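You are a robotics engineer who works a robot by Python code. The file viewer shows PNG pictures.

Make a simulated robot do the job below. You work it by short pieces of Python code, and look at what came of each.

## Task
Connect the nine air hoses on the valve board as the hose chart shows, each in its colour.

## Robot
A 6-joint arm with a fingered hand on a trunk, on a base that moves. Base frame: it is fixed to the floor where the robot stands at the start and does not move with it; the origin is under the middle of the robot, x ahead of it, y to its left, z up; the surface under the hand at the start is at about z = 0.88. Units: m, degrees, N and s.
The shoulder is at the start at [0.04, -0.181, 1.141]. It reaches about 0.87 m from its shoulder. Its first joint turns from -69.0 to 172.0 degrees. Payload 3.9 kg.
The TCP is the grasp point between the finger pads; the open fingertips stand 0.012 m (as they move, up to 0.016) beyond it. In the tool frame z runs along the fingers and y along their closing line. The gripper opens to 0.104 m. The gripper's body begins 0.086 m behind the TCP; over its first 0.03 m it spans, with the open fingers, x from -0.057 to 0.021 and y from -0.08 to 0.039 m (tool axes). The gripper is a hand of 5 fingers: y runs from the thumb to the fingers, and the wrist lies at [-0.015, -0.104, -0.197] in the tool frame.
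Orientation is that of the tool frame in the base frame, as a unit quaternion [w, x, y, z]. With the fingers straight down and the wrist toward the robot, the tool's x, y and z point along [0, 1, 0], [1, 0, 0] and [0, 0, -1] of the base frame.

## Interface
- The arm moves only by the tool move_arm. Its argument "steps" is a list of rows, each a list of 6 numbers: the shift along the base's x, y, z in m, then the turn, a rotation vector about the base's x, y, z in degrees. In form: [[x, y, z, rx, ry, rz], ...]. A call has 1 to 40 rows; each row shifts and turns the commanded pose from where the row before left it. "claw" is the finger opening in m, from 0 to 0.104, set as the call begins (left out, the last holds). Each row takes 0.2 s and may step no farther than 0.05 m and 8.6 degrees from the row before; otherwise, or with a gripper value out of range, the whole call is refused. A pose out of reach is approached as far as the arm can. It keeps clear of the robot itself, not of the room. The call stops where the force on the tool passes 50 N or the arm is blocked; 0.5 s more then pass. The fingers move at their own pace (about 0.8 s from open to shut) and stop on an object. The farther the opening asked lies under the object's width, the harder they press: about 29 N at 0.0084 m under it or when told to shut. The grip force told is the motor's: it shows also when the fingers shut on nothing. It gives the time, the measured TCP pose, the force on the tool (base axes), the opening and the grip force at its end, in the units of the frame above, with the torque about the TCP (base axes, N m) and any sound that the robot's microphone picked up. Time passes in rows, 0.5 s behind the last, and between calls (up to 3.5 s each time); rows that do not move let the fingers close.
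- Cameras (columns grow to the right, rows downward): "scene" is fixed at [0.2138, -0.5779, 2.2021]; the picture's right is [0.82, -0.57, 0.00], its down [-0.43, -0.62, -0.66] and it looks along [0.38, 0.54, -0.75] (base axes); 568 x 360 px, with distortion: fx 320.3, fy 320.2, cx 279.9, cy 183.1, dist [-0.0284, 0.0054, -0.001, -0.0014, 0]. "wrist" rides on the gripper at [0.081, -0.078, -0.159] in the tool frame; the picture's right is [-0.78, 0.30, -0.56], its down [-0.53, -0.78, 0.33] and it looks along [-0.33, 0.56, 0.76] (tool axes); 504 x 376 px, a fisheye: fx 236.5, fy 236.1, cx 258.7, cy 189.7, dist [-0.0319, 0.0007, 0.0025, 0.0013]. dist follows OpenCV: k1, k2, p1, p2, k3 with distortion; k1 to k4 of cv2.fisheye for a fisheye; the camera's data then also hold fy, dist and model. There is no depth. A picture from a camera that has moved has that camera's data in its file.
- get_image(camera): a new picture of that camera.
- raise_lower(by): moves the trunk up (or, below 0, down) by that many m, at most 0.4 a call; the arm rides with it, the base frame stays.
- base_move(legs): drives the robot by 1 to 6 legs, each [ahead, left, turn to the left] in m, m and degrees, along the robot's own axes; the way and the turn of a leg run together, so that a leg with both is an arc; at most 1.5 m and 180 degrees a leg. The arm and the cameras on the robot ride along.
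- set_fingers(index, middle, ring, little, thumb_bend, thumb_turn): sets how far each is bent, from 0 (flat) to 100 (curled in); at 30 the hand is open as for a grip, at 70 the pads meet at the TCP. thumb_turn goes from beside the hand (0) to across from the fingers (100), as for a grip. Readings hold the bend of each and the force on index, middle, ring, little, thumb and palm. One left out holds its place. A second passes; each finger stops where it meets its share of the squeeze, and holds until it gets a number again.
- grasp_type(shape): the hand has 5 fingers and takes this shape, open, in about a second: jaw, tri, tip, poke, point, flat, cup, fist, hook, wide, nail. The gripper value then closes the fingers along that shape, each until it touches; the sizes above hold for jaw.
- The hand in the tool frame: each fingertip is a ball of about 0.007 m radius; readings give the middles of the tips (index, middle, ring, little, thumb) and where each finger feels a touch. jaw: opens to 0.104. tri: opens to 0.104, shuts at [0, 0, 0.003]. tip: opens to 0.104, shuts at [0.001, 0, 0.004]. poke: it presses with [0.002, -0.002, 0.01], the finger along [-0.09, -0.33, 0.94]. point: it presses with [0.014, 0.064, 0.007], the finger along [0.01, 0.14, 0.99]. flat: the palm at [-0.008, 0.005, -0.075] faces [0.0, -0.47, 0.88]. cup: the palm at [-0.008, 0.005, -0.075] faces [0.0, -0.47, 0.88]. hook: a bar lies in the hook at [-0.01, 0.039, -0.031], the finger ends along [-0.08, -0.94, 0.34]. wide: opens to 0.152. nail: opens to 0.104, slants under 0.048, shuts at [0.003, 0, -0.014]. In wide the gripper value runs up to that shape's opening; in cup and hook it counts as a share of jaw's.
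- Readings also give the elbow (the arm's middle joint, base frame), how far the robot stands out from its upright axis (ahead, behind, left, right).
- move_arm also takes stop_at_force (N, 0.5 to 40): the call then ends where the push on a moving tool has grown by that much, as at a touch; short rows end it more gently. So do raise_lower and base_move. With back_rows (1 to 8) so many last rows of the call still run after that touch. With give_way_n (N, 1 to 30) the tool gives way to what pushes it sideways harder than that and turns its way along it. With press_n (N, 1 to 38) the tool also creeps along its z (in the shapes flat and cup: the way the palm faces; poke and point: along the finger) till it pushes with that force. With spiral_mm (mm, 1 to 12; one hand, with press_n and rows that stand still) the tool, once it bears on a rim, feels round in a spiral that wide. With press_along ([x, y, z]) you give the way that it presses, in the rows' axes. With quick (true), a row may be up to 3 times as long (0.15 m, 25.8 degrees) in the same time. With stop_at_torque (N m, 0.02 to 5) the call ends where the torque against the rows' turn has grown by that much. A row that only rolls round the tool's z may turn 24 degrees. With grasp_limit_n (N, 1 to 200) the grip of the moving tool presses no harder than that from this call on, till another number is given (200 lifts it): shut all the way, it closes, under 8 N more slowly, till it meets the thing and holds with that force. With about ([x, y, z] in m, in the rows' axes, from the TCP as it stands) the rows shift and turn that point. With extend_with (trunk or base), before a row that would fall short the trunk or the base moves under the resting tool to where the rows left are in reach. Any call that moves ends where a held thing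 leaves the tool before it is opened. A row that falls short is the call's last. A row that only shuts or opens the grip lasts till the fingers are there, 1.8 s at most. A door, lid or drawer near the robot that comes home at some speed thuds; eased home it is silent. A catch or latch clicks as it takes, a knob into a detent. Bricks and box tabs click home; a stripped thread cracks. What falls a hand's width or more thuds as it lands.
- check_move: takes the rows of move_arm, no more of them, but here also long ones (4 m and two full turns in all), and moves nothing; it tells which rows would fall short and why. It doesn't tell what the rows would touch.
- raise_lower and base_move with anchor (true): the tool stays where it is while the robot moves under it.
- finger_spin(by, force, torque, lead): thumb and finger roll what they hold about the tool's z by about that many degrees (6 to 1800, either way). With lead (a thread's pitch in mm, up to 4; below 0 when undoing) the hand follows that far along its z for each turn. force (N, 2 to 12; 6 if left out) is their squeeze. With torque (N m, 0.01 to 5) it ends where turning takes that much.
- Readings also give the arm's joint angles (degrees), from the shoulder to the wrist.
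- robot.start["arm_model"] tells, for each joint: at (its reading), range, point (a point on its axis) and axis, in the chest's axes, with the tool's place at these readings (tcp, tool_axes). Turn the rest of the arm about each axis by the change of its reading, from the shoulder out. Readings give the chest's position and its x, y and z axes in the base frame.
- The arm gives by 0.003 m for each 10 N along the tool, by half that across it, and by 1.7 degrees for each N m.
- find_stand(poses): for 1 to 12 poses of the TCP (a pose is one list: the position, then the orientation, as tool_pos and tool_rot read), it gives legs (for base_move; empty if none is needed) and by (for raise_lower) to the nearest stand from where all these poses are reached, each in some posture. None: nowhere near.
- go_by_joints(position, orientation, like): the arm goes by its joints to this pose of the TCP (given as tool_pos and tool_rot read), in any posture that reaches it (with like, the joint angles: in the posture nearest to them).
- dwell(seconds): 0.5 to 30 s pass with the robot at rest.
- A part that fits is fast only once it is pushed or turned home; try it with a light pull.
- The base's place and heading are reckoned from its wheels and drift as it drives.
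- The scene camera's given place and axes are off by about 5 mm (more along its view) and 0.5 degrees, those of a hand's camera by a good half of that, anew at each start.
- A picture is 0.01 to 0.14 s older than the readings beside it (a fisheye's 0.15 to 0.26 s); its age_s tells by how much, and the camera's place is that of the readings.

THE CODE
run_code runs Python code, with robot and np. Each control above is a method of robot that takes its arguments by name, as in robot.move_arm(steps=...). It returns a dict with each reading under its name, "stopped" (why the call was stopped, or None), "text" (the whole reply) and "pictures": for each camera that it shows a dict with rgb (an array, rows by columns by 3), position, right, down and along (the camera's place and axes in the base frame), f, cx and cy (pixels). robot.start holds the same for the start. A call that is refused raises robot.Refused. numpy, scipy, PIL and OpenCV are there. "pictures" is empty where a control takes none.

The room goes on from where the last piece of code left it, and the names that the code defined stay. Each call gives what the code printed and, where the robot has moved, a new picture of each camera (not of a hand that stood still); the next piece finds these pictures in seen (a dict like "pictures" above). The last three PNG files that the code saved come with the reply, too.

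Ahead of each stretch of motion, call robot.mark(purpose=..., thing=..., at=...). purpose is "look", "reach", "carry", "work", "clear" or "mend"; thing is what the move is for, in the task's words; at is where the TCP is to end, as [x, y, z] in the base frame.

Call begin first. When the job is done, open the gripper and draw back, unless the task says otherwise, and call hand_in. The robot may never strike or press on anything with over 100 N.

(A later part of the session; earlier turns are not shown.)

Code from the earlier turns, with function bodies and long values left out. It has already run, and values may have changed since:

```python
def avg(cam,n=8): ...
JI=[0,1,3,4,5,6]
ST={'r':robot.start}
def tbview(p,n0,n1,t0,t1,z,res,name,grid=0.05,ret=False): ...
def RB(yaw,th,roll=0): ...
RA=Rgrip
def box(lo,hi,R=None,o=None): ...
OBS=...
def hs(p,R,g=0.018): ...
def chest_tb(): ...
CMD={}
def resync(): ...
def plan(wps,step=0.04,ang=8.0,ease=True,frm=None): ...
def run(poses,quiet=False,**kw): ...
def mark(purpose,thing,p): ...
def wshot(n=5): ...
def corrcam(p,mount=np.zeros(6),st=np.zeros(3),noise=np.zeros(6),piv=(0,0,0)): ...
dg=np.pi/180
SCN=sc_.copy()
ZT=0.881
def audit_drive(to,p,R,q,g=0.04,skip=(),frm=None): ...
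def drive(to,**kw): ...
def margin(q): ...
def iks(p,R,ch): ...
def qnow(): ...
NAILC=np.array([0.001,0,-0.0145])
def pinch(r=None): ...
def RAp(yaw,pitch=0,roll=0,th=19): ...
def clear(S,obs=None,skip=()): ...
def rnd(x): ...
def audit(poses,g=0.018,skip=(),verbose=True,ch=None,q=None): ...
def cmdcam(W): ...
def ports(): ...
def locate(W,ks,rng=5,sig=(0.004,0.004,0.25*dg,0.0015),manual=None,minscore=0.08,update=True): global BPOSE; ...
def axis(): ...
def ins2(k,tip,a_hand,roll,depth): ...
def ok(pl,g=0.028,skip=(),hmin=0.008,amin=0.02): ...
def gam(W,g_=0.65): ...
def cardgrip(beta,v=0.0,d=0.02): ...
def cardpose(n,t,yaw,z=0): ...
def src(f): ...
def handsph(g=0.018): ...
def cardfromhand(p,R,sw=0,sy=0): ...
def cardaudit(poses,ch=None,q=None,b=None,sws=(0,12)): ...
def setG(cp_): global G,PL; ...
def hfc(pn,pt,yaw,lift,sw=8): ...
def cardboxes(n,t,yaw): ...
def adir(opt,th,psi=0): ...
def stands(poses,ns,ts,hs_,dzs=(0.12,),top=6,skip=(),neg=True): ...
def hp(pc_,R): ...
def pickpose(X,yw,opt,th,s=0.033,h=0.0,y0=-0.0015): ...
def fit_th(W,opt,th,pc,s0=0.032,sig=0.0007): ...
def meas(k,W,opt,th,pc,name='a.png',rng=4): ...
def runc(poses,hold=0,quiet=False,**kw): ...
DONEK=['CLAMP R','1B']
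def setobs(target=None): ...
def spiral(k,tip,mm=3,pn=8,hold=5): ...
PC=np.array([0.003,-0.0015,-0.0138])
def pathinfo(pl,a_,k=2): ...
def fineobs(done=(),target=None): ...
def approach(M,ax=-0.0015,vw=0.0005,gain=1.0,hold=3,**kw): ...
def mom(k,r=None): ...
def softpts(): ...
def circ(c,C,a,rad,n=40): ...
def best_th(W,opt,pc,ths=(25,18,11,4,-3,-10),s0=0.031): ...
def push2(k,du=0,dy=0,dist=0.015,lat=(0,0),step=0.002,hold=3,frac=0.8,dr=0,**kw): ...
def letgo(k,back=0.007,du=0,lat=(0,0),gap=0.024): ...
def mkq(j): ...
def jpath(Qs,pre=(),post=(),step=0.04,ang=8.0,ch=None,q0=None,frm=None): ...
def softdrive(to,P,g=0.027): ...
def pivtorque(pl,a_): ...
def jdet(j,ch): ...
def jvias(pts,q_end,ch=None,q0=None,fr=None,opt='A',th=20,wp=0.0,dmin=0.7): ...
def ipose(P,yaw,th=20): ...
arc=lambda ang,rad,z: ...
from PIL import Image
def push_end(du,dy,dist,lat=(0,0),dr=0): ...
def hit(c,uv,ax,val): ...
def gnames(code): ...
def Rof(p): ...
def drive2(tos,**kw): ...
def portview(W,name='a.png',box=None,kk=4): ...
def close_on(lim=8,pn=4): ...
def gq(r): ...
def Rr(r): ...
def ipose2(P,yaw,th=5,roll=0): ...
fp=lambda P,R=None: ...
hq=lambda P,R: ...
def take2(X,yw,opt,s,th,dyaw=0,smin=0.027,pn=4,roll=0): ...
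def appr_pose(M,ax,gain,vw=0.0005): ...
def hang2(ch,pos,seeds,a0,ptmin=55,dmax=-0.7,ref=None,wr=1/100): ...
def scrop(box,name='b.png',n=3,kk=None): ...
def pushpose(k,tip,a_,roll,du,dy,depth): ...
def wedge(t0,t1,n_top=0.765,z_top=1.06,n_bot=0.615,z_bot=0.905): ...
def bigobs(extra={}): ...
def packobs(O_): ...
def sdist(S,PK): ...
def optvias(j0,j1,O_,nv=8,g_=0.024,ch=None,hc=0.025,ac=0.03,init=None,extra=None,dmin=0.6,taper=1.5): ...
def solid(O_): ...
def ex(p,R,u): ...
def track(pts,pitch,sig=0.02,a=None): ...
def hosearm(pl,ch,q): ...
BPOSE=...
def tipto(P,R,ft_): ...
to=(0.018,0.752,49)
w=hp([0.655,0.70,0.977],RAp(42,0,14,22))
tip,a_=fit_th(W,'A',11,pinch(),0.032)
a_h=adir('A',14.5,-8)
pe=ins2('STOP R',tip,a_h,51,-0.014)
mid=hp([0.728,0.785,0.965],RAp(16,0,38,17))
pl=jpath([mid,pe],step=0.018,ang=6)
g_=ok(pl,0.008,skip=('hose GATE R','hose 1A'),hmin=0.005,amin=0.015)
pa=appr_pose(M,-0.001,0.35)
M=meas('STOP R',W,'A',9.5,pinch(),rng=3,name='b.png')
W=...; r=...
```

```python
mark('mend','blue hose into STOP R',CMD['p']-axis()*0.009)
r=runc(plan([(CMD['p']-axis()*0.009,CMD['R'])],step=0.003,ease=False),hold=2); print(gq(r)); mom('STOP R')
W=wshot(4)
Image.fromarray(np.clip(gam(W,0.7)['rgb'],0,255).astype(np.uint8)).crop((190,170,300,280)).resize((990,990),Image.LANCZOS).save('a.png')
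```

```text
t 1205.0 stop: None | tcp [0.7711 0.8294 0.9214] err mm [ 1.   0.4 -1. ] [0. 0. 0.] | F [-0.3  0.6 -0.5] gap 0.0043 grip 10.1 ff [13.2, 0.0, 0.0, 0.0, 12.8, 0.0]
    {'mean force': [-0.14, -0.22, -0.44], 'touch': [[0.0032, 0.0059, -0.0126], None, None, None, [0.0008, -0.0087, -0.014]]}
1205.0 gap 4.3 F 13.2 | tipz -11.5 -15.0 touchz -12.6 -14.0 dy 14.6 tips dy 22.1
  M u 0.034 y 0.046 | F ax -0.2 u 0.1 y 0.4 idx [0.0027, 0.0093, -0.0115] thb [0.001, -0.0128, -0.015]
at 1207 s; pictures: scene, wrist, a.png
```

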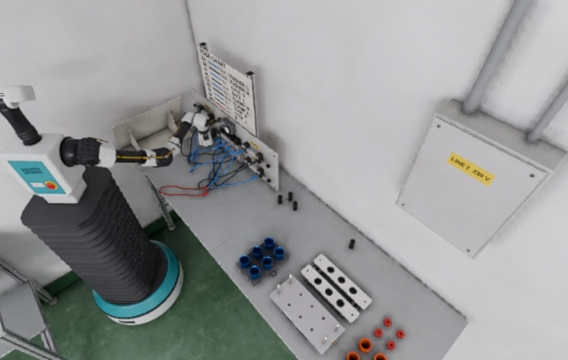

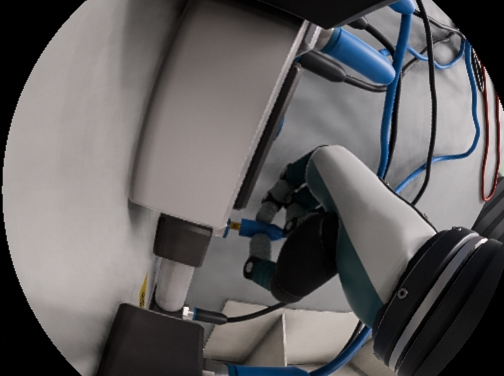

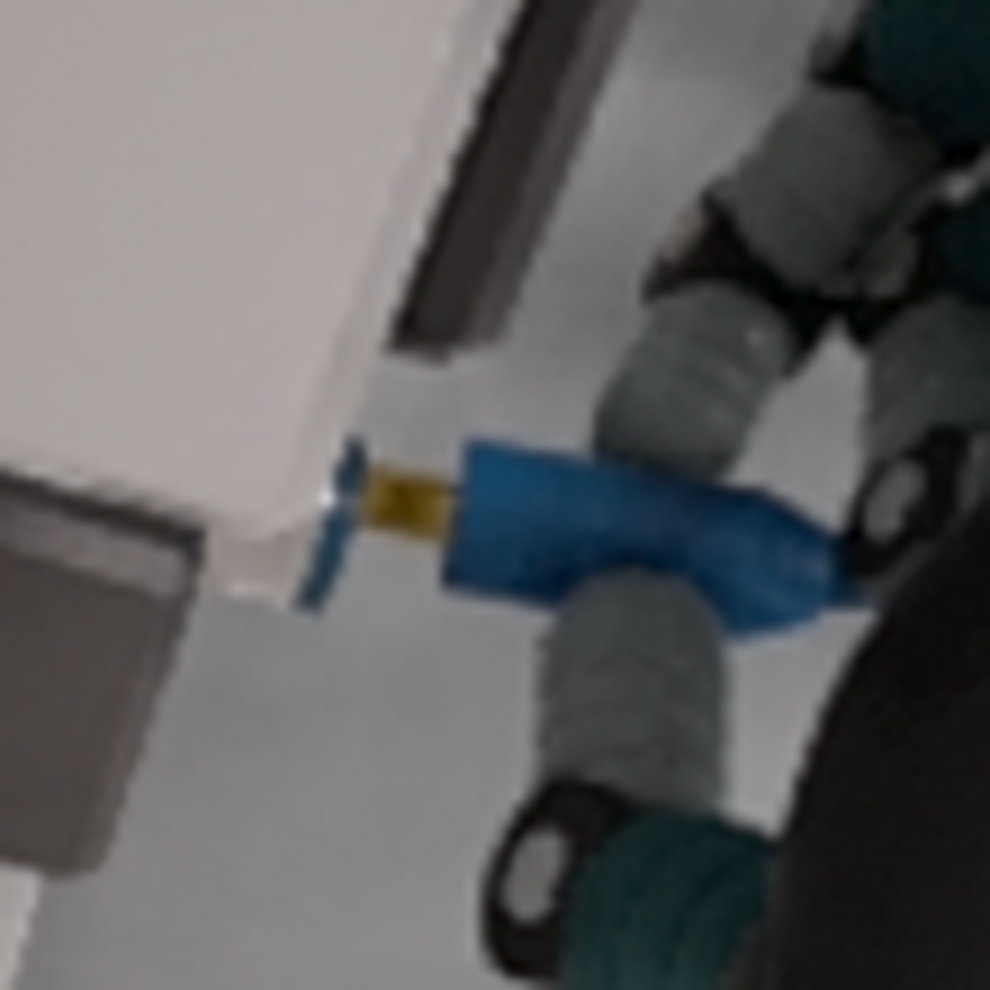

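```python
r=runc(plan([(CMD['p']-axis()*0.0105,CMD['R'])],step=0.0035,ease=False),hold=2); print(gq(r)); resync()
W=wshot(5); BPOSE[3]=-0.0005
th=best_th(W,'A',pinch(),ths=(36,30,24,18,12),s0=0.031); M=meas('STOP R',W,'A',th+3,pinch())
for gn in (0.5,1): pa=appr_pose(M,-0.001,gn,vw=-0.0015); print(gn,rnd(clear(hs(pa[0]+axis()*0.011,pa[1],0.008),skip=('hose GATE R',))))
```

```text
t 1211.7 stop: None | tcp [0.7614 0.8301 0.9208] err mm [ 1.8  1.4 -1.6] [0. 0. 0.] | F [-0.2  0.7  0. ] gap 0.0043 grip 10.9 ff [13.0, 0.0, 0.1, 0.1, 12.9, 0.1]
    {'mean force': [0.19, -0.08, -0.47], 'touch': [[0.0022, 0.0051, -0.0129], None, None, None, [0.0029, -0.0081, -0.0147]]}
1211.7 gap 4.3 F 13.0 | tipz -12.2 -15.0 touchz -12.9 -14.7 dy 13.2 tips dy 21.9
  th 36 psi -5.6 off [ 0.7 -1. ] s 31.6 score 6069 tip [27.5 -5.6  5.2]
  th 30 psi -8.2 off [ 0.9 -1. ] s 31.6 score 6232 tip [29.  -7.   2.6]
  th 24 psi -10.9 off [ 0.8 -1. ] s 31.3 score 6241 tip [30.2 -8.4 -0.6]
  th 18 psi -13.5 off [ 0.6 -1. ] s 31.2 score 6562 tip [31.  -9.8 -3.9]
  th 12 psi -15.5 off [ 0.8 -1.1] s 31.5 score 6525 tip [ 31.8 -10.9  -6.8]
theta 16.2
  th 19.179128296348136 psi -12.9 off [ 0.7 -1.1] s 31.2 score 6584 tip [30.8 -9.5 -3.3]
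  collar 0.14 shift [-1.4 -0.5 -0.1] | tip-mouth ax -3.7 lat -2.0 view 7.5 l [-0.02  0.85  0.52] v [-0.01  0.52 -0.85] plug dir [ 0.991  0.136 -0.011]
0.5 (0.012, 'board', 20)
1 (0.016, 'plug GATE R', 7)
at 1214 s; pictures: scene, wrist, a.png
```

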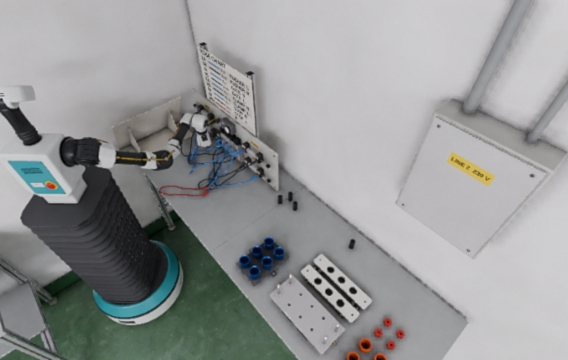

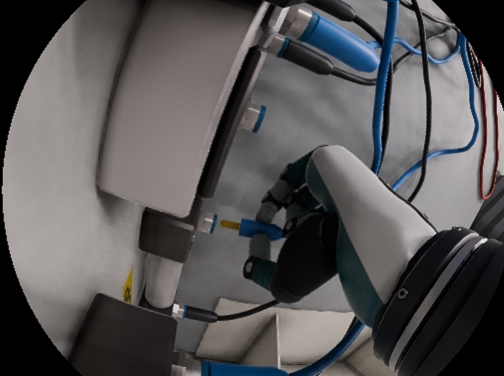

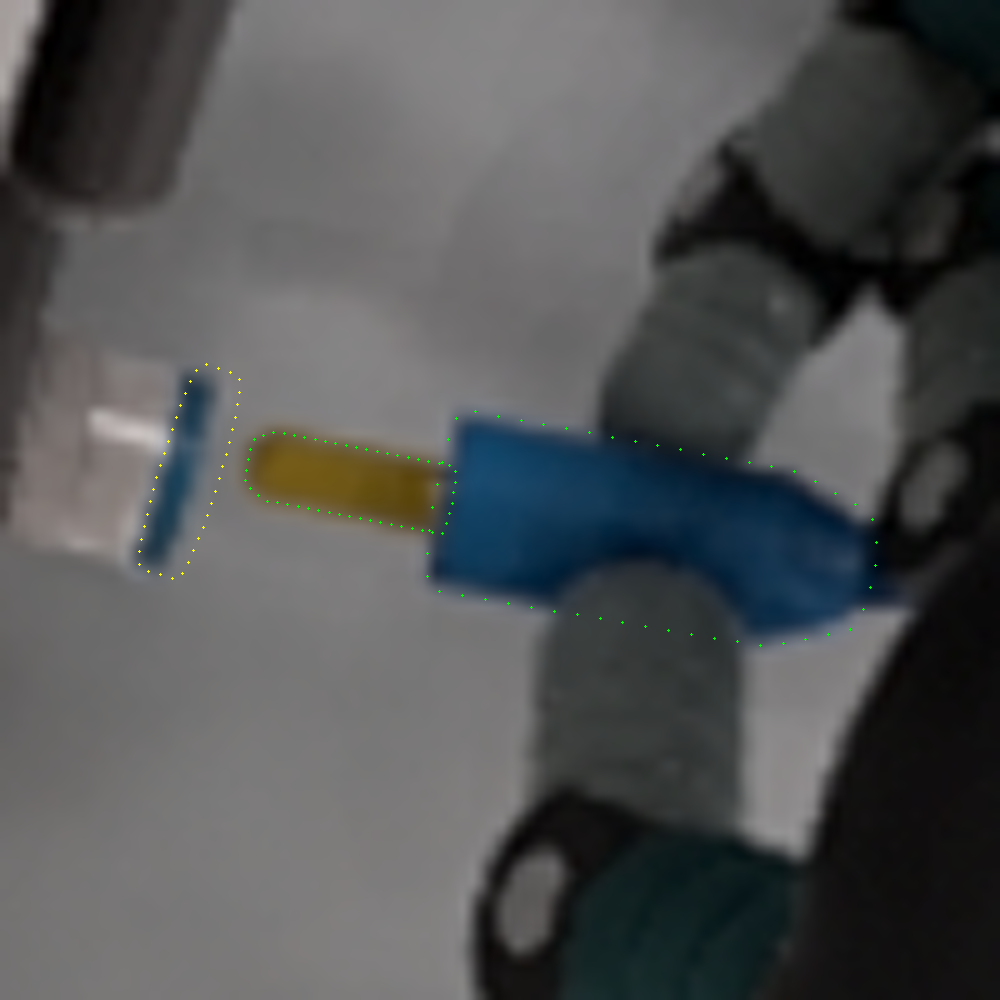

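```python
pa=appr_pose(M,-0.001,1.0,vw=-0.0025); mark('work','blue hose into STOP R',pa[0]+axis()*0.016)
r=approach(M,ax=-0.0015,vw=-0.0025,gain=1.0,hold=1); print(gq(r))
W=wshot(3); M=meas('STOP R',W,'A',19.2,pinch(),rng=3,name='b.png')
if not r['stopped'] and abs(M['e']@M['l'])<0.0018 and abs(M['e']@M['v']+0.0025)<0.002:
    r=spiral('STOP R',M['tip'],mm=3); print(gq(r)); mom('STOP R')
    W=wshot(3)
    Image.fromarray(np.clip(gam(W,0.7)['rgb'],0,255).astype(np.uint8)).crop((190,170,300,280)).resize((990,990),Image.LANCZOS).save('a.png')
    for du,dy in ((5,2),(7,4),(7,8)):
        H=hs(*push_end(du,dy,0.010),0.008); print(du,dy,rnd(clear(H[[20]])),rnd(clear(H[:20],skip=('hose GATE R',))))
```

```text
t 1215.2 stop: None | tcp [0.7632 0.8292 0.93  ] err mm [-1.3 -0.8 -0. ] [ 0.2 -0.  -0. ] | F [-0.6 -0.7 -0.3] gap 0.0043 grip 11.0 ff [13.0, 0.0, 0.0, 0.0, 13.1, 0.0]
    {'touch': [[0.0031, 0.0047, -0.0134], None, None, None, [0.002, -0.008, -0.0146]]}
1215.2 gap 4.3 F 13.0 | tipz -12.2 -15.0 touchz -13.4 -14.6 dy 12.7 tips dy 21.9
  th 19.2 psi -12.8 off [ 0.8 -1. ] s 31.2 score 6820 tip [30.9 -9.5 -3.3]
  collar 0.21 shift [0.1 0.1 0.1] | tip-mouth ax -3.3 lat -0.8 view -2.8 l [-0.02  0.85  0.52] v [-0.01  0.52 -0.85] plug dir [ 1.     0.026 -0.002]
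t 1218.7 stop: stopped in row 5: it sank and bears again, or is held from two sides; the commanded pose is now the measured o | tcp [0.7773 0.831  0.93  ] err mm [13.2  1.3 -0. ] [-0.1 -2.3 -1.2] | F [-3.4  0.2  0.3] gap 0.0045 grip 24.4 ff [24.2, 0.0, 0.0, 0.0, 24.9, 0.0]
    {'mean force': [-3.28, -0.61, 0.56], 'touch': [[0.0031, 0.0041, -0.0134], None, None, None, [0.0012, -0.0086, -0.0137]], 'the tool went since the first touch': [0.0089, 0.0022, -0.0024]}
depth [-3.3 -2.1  2. ] -> [ 9.3 -1.6  3.2] [0.0039, 0.008, -0.0122] [-0.0012, -0.0131, -0.0153]
1218.7 gap 4.5 F 24.2 | tipz -12.2 -15.3 touchz -13.4 -13.7 dy 12.7 tips dy 21.1
  M u 0.036 y -0.026 | F ax -3.3 u -0.4 y -0.4 idx [0.0039, 0.008, -0.0122] thb [-0.0012, -0.0131, -0.0153]
5 2 (0.015, 'board', 0) (0.01, 'plug GATE R', 18)
7 4 (0.015, 'reg', 0) (0.009, 'plug GATE R', 18)
7 8 (0.015, 'reg', 0) (0.01, 'plug GATE R', 18)
at 1219 s; pictures: scene, wrist, b.png, a.png
```

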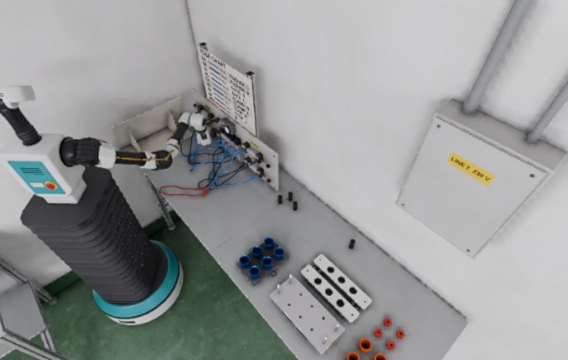

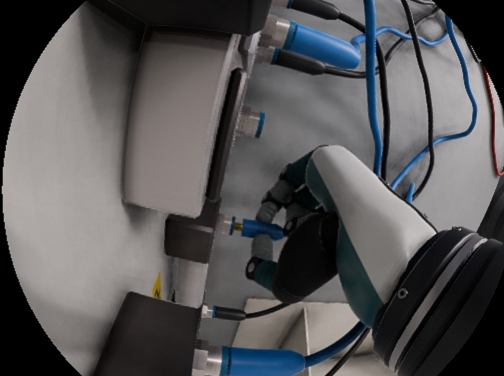

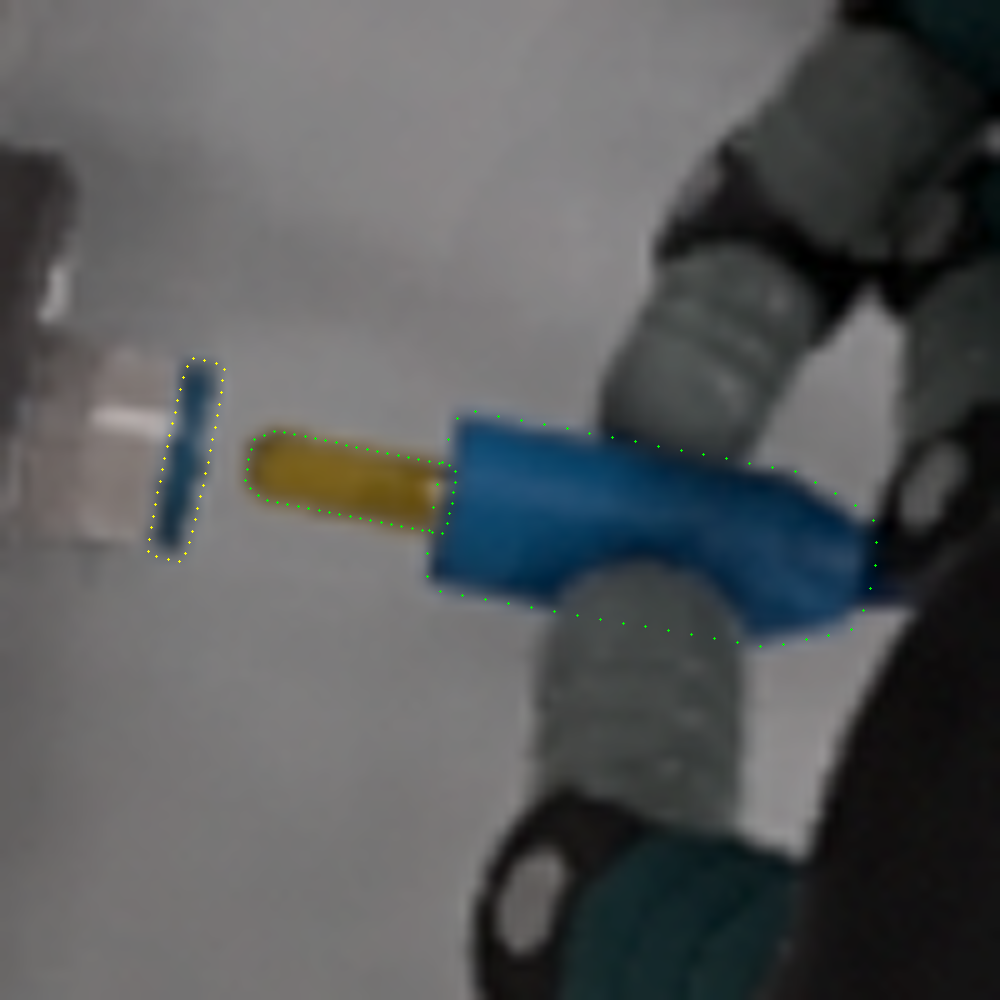

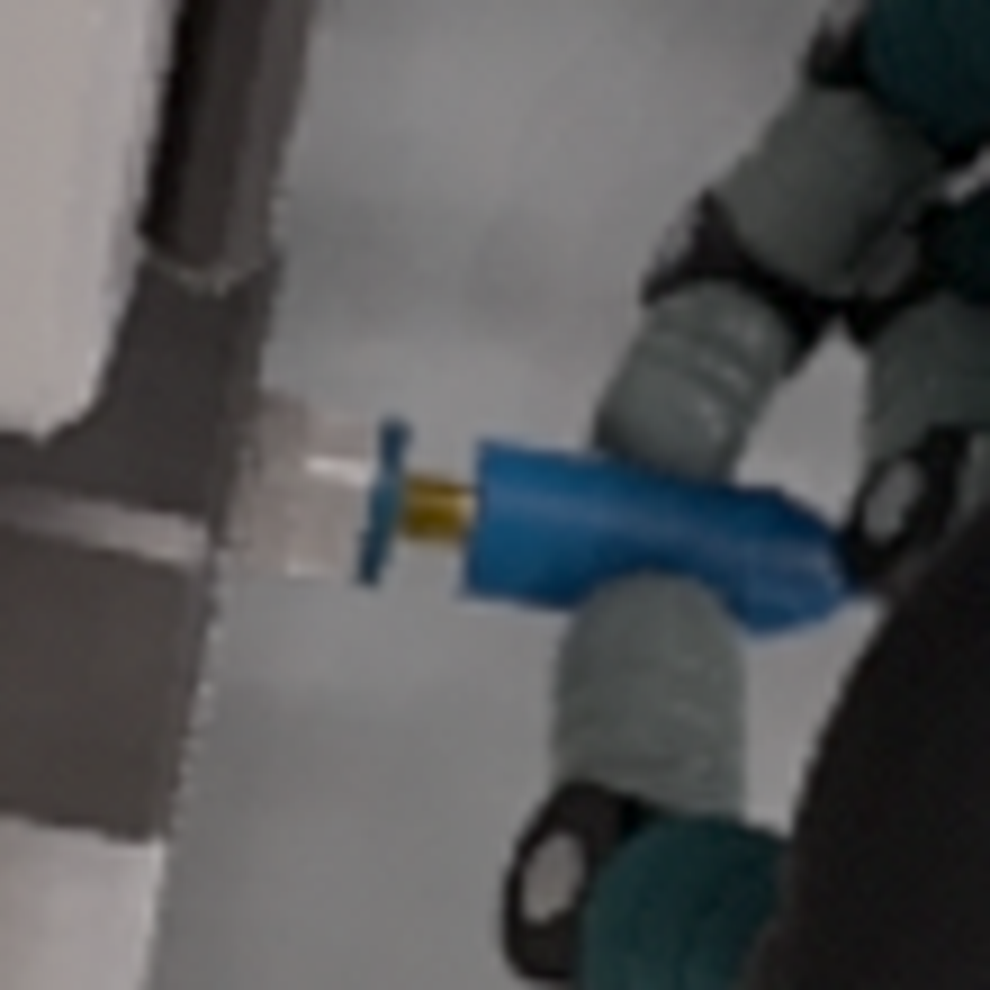

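```python
r=push2('STOP R',6,3,0.015,lat=(-0.001,-0.0028),claw=0,grasp_limit_n=28); print(gq(r), r.get('heard'))
W=wshot(4)
Image.fromarray(np.clip(gam(W,0.7)['rgb'],0,255).astype(np.uint8)).crop((190,170,300,280)).resize((990,990),Image.LANCZOS).save('a.png')
```

```text
t 1221.1 stop: None | tcp [0.7855 0.8312 0.9287] err mm [-7.2 -0.8 -4. ] [0. 0. 0.] | F [-16.8   1.   -1. ] gap 0.0036 grip 27.5 ff [28.3, 0.0, 0.0, 0.0, 28.1, 0.1]
    {'mean force': [-15.57, -0.83, -2.16], 'touch': [[0.0019, 0.0047, -0.0128], None, None, None, [-0.0018, -0.0073, -0.0134]], 'heard': 'snap'}
  M u 0.070 y -0.037 | F ax -15.6 u 2.4 y 1.0 idx [0.0039, 0.008, -0.0122] thb [-0.0034, -0.0118, -0.016]
1221.1 gap 3.6 F 28.3 | tipz -12.2 -16.0 touchz -12.8 -13.4 dy 12.0 tips dy 19.8 snap
at 1221 s; pictures: scene, wrist, a.png
```

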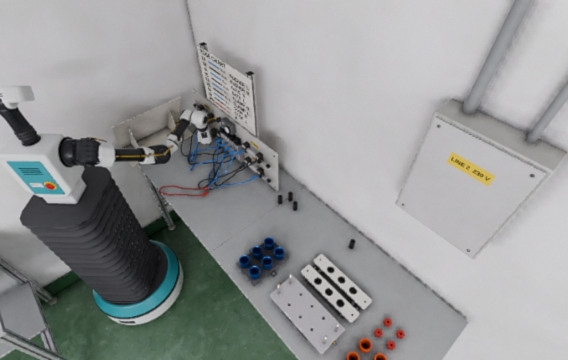

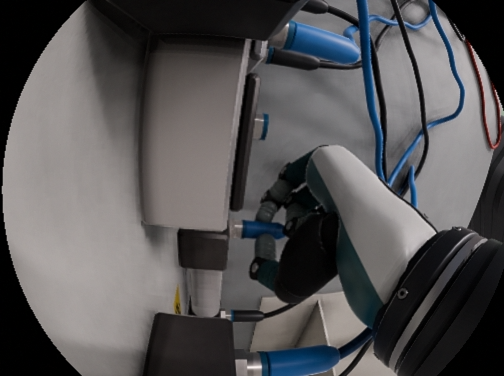

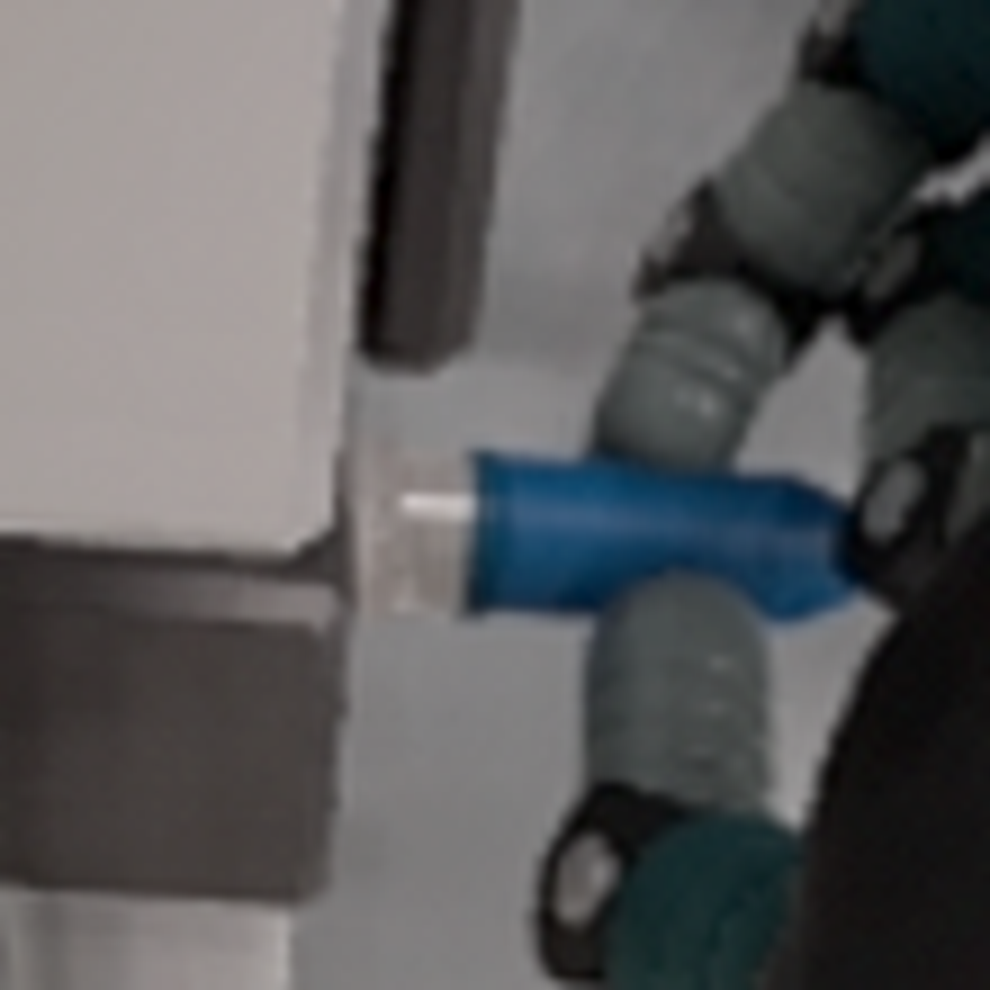

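```python
r=letgo('STOP R',0.008,5,lat=(0.0008,0.003),gap=0.023); resync()
S=avg('scene',6); Sc=corrcam(S,SCN)
tbview(gam(Sc,0.8),0.34,0.78,0.36,0.86,ZT+0.005,0.0005,'b.png')
a_=adir('A',15,-9); tip=NAILC+a_*0.032
for k in ('P','AIR'):
  setobs(k)
  for roll in (-60,-45,-30,-15,0,15,30,45,60,75):
    print(k,roll,[rnd(clear(hs(*ins2(k,tip,a_,roll,d),0.008))) for d in (-0.012,0.012)],rnd(clear(hs(*pushpose(k,tip,a_,roll,7,5,0.018),0.008))) if False else '')
```

```text
t 1223.1 stop: None | tcp [0.785  0.83   0.9291] err mm [ 0.1 -1.  -1. ] [0. 0. 0.] | F [0.5 0.2 0.5] gap 0.0243 grip 0.0 ff [0.0, 0.0, 0.0, 0.0, 0.1, 0.1]
    {'mean force': [-0.89, 0.49, 0.73]}
P -60 [(-0.015, 'hose STOP L', 19), (-0.03, 'hose STOP L', 19)] 
P -45 [(-0.014, 'hose GATE L', 19), (-0.028, 'hose GATE L', 19)] 
P -30 [(-0.018, 'hose GATE L', 19), (-0.035, 'hose GATE L', 19)] 
P -15 [(-0.014, 'hose GATE R', 18), (-0.027, 'hose GATE R', 18)] 
P 0 [(-0.009, 'hose 1A', 2), (-0.012, 'plug 1A', 2)] 
P 15 [(-0.011, 'hose 1A', 2), (-0.006, 'hose 1A', 2)] 
P 30 [(0.001, 'hose 1A', 2), (-0.003, 'plug 1A', 3)] 
P 45 [(-0.014, 'reg', 20), (-0.021, 'reg', 20)] 
P 60 [(-0.029, 'gauge', 20), (-0.04, 'reg', 20)] 
P 75 [(-0.012, 'reg', 20), (-0.014, 'reg', 20)] 
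AIR -60 [(0.015, 'hose GATE R', 19), (0.008, 'hose GATE R', 19)] 
AIR -45 [(0.037, 'board', 20), (0.015, 'chart', 20)] 
AIR -30 [(0.038, 'chart', 20), (0.014, 'chart', 20)] 
AIR -15 [(0.037, 'chart', 20), (0.013, 'chart', 20)] 
AIR 0 [(0.036, 'chart', 20), (0.012, 'chart', 20)] 
AIR 15 [(0.035, 'chart', 20), (0.011, 'chart', 20)] 
AIR 30 [(0.034, 'chart', 20), (0.01, 'chart', 20)] 
AIR 45 [(0.032, 'chart', 20), (0.008, 'chart', 20)] 
AIR 60 [(0.031, 'chart', 20), (0.007, 'chart', 20)] 
AIR 75 [(0.03, 'chart', 20), (0.006, 'chart', 20)]
at 1223 s; pictures: scene, wrist, b.png
```

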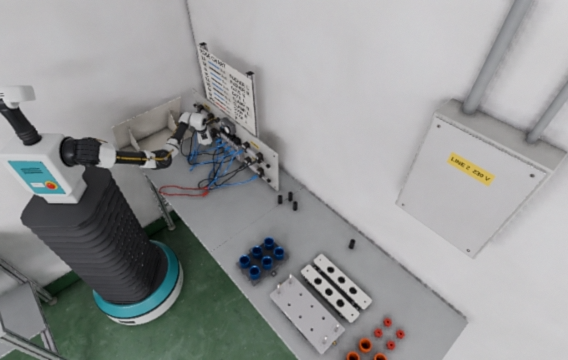

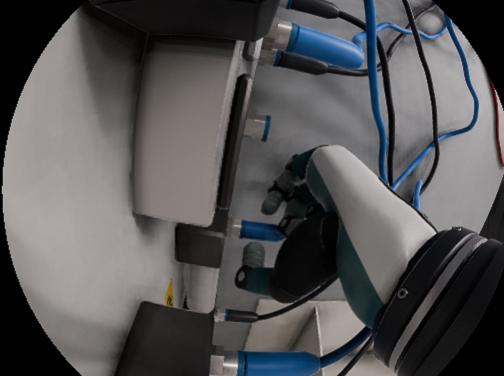

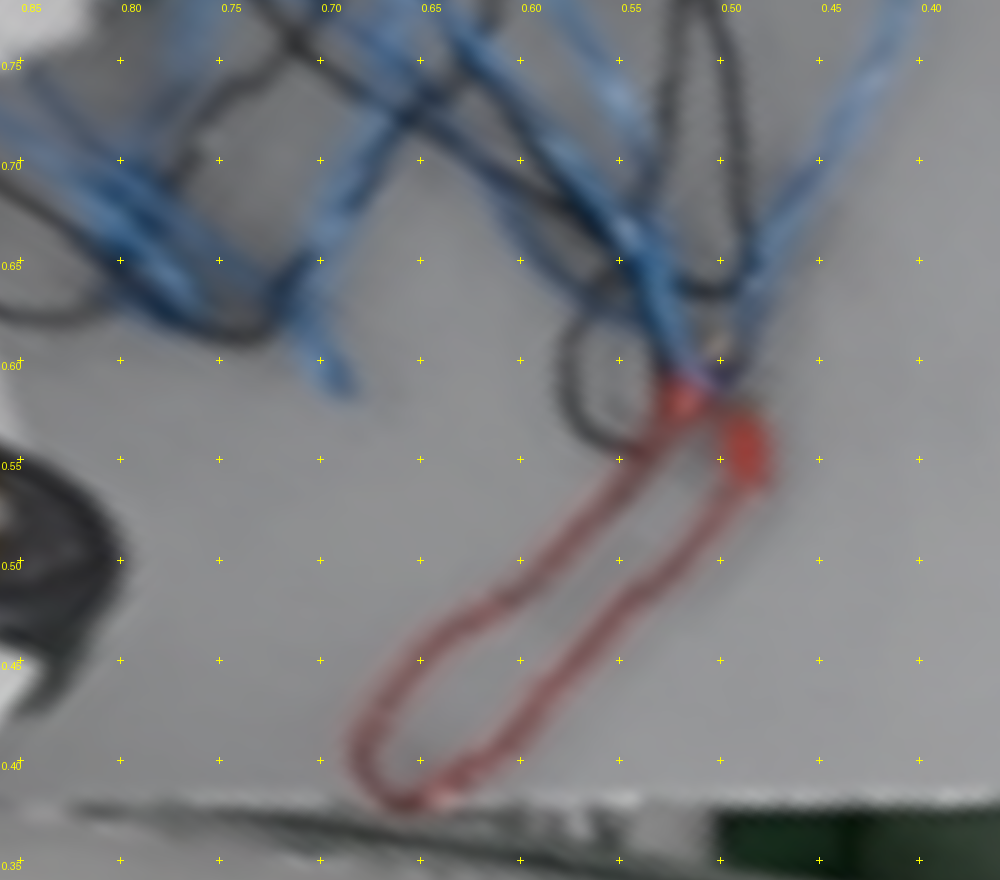

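```python
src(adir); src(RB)
def hardobs(done,k):
    O_=fineobs(done,k); return {a:b for a,b in O_.items() if not a.startswith('hose')}
for done in (DONEK,DONEK+['AIR']):
    O_=hardobs(done,'P'); print('AIR in' if 'AIR' in done else 'AIR out')
    for opt,cases,rolls in (('A',((22,-6),(15,-9),(15,0)),(20,25,30,35,40)),('B',((20,0),(10,0),(30,0)),(-75,-60,-45,-30,-15,0,20))):
        for roll in rolls:
            out=[]
            for th,psi in cases:
                a_=adir(opt,th,psi); out.append(rnd(min(clear(hs(*ins2('P',NAILC+a_*0.033,a_,roll,d),0.008),O_) for d in (-0.005,0.017))))
            print(' ',opt,roll,out)
```

```text
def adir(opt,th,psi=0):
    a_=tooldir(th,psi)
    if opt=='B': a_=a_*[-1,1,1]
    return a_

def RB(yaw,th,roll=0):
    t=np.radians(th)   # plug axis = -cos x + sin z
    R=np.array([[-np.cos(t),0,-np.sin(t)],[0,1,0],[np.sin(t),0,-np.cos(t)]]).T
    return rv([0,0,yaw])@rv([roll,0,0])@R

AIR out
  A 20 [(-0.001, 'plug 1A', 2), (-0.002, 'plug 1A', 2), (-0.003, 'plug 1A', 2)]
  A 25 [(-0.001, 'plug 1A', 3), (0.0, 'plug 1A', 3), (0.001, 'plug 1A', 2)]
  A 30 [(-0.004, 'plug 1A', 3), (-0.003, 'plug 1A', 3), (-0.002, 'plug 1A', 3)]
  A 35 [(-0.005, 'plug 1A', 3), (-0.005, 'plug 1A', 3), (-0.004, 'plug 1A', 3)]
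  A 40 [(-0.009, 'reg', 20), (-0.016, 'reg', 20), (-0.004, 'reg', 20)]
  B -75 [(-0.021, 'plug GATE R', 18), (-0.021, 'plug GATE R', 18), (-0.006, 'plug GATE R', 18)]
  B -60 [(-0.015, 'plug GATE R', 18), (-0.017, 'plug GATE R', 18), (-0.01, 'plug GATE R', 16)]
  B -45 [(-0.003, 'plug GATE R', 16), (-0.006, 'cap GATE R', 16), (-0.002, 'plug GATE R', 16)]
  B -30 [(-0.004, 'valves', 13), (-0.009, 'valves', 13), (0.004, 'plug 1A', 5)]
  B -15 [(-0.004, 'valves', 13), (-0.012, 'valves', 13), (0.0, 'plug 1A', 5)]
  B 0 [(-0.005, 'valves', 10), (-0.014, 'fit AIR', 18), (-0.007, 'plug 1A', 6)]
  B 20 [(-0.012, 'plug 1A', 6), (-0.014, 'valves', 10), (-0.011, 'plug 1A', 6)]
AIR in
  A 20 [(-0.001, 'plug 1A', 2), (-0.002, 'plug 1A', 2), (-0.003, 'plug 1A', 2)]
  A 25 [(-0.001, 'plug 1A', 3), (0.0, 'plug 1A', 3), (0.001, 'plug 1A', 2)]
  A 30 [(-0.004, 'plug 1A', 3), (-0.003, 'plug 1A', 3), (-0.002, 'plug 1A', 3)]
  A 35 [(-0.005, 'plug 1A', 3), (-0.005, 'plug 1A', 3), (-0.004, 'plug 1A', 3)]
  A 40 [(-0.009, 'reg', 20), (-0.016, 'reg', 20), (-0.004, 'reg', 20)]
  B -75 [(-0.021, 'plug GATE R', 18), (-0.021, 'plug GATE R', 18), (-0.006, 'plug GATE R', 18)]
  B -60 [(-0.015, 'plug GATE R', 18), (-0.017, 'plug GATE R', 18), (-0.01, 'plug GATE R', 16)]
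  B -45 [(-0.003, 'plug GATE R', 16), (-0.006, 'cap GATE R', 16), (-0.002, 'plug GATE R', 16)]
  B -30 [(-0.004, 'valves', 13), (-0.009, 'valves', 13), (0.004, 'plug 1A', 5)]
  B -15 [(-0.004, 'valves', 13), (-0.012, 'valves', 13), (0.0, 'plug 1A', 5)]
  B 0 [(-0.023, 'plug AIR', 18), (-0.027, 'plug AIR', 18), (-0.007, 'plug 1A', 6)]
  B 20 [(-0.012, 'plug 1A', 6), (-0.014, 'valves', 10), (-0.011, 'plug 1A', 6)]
at 1223 s; pictures: none, as the robot has not moved
```

```python
def dense(g_=0.008):
    H=handsph(g_); out=[H]
    for i,j in ((0,1),(1,2),(2,3),(4,5),(5,6),(6,7),(8,15),(9,14),(10,14),(7,18),(18,19)):
        for f_k in (0.33,0.66):
            x=H[i]*(1-f_k)+H[j]*f_k
            if (i,j) in((2,3),(8,15),(9,14),(10,14)): x[3]=0.0105
            out.append(x[None])
    return np.vstack(out)
HD=dense()
def hsd(p,R): return np.c_[p+HD[:,:3]@R.T,HD[:,3]]
O_=hardobs(DONEK+['AIR'],'P')
for k_ in [k_ for k_ in O_ if k_.startswith('plug')]:
    X_=ports()[k_[5:]]; O_[k_]=box(X_-[0.025,0.0062,0.0062],X_+[0,0.0062,0.0062]); O_['tail '+k_[5:]]=box(X_-[0.033,0.0035,0.0035],X_+[-0.025,0.0035,0.0035])
OP=O_
for opt,cases,rolls in (('A',((24,-6),(18,-8),(13,-10),(18,0)),(-35,-28,-22,-16,-10,-4,25,32)),('B',((20,0),(28,0),(36,0),(44,0)),(-50,-42,-35,-28,-20))):
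    for roll in rolls:
        out=[]
        for th,psi in cases:
            a_=adir(opt,th,psi); out.append(rnd(min(clear(hsd(*ins2('P',NAILC+a_*0.033,a_,roll,d)),OP) for d in (-0.005,0.017))))
        print(' ',opt,roll,out)
```

```text
A -35 [(-0.009, 'tube GATE', 20), (-0.026, 'tube GATE', 20), (-0.031, 'tail GATE L', 19), (-0.018, 'tube GATE', 20)]
  A -28 [(-0.002, 'tube GATE', 20), (-0.007, 'tube GATE', 20), (-0.021, 'tail GATE L', 19), (-0.015, 'tube GATE', 20)]
  A -22 [(-0.0, 'tail GATE R', 40), (-0.013, 'tail GATE R', 40), (-0.023, 'tail GATE R', 40), (-0.005, 'tail GATE R', 40)]
  A -16 [(-0.002, 'tail GATE R', 40), (-0.015, 'tail GATE R', 40), (-0.025, 'tail GATE R', 40), (-0.007, 'tail GATE R', 40)]
  A -10 [(-0.006, 'plug 1A', 2), (-0.013, 'tail GATE R', 40), (-0.022, 'tail GATE R', 40), (-0.005, 'tail GATE R', 40)]
  A -4 [(-0.007, 'plug 1A', 2), (-0.009, 'plug 1A', 2), (-0.011, 'tail GATE R', 40), (-0.009, 'plug 1A', 2)]
  A 25 [(-0.007, 'tail 1A', 26), (-0.008, 'tail 1A', 25), (-0.009, 'plug 1A', 25), (-0.012, 'plug 1A', 25)]
  A 32 [(-0.005, 'tail 1A', 26), (-0.005, 'tail 1A', 26), (-0.007, 'plug 1A', 26), (-0.007, 'plug 1A', 26)]
  B -50 [(-0.01, 'plug GATE R', 16), (-0.009, 'plug GATE R', 16), (-0.002, 'tail GATE R', 16), (0.008, 'tail GATE R', 16)]
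  B -42 [(0.001, 'valves', 13), (0.002, 'plug GATE R', 16), (0.008, 'tail GATE R', 16), (0.008, 'plug 1A', 5)]
  B -35 [(-0.002, 'valves', 13), (0.004, 'valves', 13), (0.006, 'plug 1A', 5), (0.006, 'plug 1A', 5)]
  B -28 [(-0.004, 'valves', 13), (0.002, 'valves', 13), (0.003, 'plug 1A', 29), (0.003, 'plug 1A', 5)]
  B -20 [(-0.004, 'valves', 13), (-0.001, 'plug 1A', 29), (-0.001, 'plug 1A', 29), (-0.0, 'plug 1A', 29)]
at 1223 s; pictures: none, as the robot has not moved
```

```python
OA=hardobs(DONEK,'AIR')
for roll in (-60,-45,-30,-15,0,20):
    print(roll,[rnd(min(clear(hsd(*ins2('AIR',NAILC+adir('B',th)*0.033,adir('B',th),roll,d)),OA) for d in (-0.005,0.017))) for th in (18,25,32,40)])
aB=adir('B',34); tipB=NAILC+aB*0.033
PP=[ins2('P',tipB,aB,-42,d) for d in (-0.03,0.02)]; PA=[ins2('AIR',tipB,aB,-30,d) for d in (-0.03,0.02)]
pk2=pickpose(np.array([0.58,0.52,ZT+0.007]),-35,'B',42); pk1=pickpose(np.array([0.60,0.38,ZT+0.007]),-100,'B',42)
ch=chest_tb()
for nm,x in (('P',PP[0]),('P',PP[1]),('AIR',PA[0]),('AIR',PA[1]),('r2',pk2),('r1',pk1)):
    print(nm,[(q[JI].round(0).astype(int).tolist(),round(margin(q))) for q in iks(*x,ch)])
for nm,ps in (('P',PP),('AIR+r2',PA+[pk2])):
    print(nm); res=stands(ps,(-0.1,-0.05,0.0,0.05),(0.35,0.45,0.55,0.65,0.76),(10,25,40,55),dzs=(0.16,),top=6,neg=False)
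```

```text
-60 [(0.008, 'reg', 12), (0.012, 'reg', 12), (0.016, 'gauge', 28), (0.016, 'gauge', 28)]
-45 [(0.004, 'reg', 13), (0.007, 'reg', 13), (0.012, 'reg', 13), (0.014, 'gauge', 28)]
-30 [(-0.004, 'reg', 13), (0.001, 'reg', 13), (0.007, 'reg', 13), (0.013, 'gauge', 27)]
-15 [(-0.002, 'reg', 13), (0.003, 'reg', 13), (0.009, 'reg', 13), (0.013, 'gauge', 27)]
0 [(0.0, 'reg', 13), (0.005, 'reg', 13), (0.011, 'reg', 13), (0.013, 'gauge', 27)]
20 [(-0.001, 'reg', 13), (0.004, 'reg', 13), (0.009, 'reg', 13), (0.012, 'gauge', 12)]
P [([21, 35, 85, 16, -87, -70], 28), ([21, 35, 85, -164, 87, 110], 0)]
P [([32, 33, 68, 14, -81, -77], 34), ([32, 33, 68, -166, 81, 103], -2)]
AIR []
AIR [([20, 66, 88, 54, -82, -65], 33), ([20, 66, 88, -126, 82, 115], 33)]
r2 []
r1 []
P
(32, [32, 37], (0.0, 0.76, 55, 0.16))
(30, [30, 32], (0.05, 0.76, 55, 0.16))
(25, [30, 25], (0.0, 0.65, 55, 0.16))
(25, [25, 32], (0.05, 0.76, 40, 0.16))
(23, [23, 24], (0.05, 0.65, 40, 0.16))
(23, [23, 30], (0.05, 0.65, 55, 0.16))
AIR+r2
(20, [20, 21, 38], (0.0, 0.76, 25, 0.16))
(18, [18, 27, 35], (0.0, 0.65, 40, 0.16))
(17, [17, 25, 32], (0.0, 0.55, 55, 0.16))
(16, [18, 19, 16], (0.05, 0.76, 10, 0.16))
(13, [24, 13, 16], (0.0, 0.55, 40, 0.16))
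(13, [17, 25, 13], (0.05, 0.65, 25, 0.16))
at 1223 s; pictures: none, as the robot has not moved
```

```python
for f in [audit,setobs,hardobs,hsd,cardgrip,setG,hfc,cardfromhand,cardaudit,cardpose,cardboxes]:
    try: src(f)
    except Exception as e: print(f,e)
S=corrcam(avg('scene',8),SCN)
tbview(gam(S,0.7),0.36,0.9,0.1,1.0,ZT+0.005,0.0008,'a.png')
W=wshot(3); Image.fromarray(gam(cmdcam(W),0.7)['rgb'].astype(np.uint8)).resize((1008,752),Image.LANCZOS).save('b.png')
Image.fromarray(S['rgb']).resize((1136,720),Image.LANCZOS).save('c.png')
print(CMD['p'],CMD['R'].round(2),qnow().round(),list(OBS))
```

```text
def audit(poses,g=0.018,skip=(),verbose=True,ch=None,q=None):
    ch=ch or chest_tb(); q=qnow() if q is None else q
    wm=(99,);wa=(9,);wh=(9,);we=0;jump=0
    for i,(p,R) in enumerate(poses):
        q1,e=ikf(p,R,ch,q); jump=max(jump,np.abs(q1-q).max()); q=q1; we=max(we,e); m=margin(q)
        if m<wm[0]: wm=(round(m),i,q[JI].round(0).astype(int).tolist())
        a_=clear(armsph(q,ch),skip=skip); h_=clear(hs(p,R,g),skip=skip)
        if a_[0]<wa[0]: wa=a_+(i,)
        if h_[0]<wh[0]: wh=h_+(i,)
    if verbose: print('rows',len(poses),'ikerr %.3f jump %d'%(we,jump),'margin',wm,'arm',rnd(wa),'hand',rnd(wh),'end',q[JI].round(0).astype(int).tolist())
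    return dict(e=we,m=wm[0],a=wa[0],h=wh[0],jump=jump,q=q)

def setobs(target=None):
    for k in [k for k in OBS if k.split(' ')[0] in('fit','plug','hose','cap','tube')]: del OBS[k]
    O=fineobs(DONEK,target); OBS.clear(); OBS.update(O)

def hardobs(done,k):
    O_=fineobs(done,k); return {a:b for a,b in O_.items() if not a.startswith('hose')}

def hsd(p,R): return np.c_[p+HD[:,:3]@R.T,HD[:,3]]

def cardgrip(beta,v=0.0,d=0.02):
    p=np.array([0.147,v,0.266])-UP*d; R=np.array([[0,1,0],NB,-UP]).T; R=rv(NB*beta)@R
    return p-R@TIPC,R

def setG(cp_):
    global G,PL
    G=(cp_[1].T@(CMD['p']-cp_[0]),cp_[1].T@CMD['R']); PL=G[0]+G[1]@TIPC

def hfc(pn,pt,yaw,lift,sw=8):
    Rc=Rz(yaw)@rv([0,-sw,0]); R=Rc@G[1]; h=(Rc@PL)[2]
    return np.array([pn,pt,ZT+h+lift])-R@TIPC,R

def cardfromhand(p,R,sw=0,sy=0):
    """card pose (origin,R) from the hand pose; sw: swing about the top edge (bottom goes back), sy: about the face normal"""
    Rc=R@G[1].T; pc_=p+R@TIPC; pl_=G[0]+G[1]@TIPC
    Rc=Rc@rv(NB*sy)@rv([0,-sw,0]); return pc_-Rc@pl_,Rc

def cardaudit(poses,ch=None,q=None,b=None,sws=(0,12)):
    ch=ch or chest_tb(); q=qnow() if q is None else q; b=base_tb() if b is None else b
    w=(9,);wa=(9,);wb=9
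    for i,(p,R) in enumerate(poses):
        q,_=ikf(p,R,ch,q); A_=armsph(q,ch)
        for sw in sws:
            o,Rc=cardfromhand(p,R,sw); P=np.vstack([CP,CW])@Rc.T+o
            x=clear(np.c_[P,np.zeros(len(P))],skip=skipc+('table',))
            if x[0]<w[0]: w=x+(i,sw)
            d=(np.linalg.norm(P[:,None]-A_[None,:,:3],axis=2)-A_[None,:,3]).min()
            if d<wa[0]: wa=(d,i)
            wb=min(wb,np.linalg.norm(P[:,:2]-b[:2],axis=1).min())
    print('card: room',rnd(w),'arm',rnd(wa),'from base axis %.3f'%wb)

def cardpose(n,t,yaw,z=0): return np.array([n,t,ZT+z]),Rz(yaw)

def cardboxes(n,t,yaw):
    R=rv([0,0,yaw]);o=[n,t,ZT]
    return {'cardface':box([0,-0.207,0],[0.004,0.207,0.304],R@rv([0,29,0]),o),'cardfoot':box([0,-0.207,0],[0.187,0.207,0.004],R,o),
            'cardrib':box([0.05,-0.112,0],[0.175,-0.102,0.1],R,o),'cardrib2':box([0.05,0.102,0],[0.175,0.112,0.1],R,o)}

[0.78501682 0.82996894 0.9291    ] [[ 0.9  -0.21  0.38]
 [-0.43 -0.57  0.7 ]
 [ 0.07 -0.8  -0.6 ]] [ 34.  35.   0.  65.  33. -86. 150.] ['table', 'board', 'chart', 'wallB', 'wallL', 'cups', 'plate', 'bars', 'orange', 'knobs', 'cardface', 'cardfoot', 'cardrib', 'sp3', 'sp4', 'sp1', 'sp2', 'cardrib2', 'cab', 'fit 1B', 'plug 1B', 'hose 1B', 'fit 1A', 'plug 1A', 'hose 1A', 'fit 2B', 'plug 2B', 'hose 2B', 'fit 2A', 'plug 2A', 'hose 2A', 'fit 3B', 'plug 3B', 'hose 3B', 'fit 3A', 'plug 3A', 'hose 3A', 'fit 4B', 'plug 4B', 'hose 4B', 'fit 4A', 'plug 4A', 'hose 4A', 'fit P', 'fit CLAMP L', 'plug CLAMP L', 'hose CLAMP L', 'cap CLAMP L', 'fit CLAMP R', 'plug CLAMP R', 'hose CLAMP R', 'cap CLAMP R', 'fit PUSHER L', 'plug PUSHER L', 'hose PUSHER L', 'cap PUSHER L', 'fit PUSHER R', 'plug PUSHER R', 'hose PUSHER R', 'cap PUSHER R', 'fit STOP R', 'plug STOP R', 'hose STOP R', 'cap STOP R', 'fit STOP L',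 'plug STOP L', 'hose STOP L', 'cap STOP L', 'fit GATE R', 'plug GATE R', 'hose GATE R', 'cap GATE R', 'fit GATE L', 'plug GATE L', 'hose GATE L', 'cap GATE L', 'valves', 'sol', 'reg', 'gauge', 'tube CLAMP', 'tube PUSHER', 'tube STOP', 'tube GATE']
at 1223 s; pictures: a.png, b.png, c.png
```

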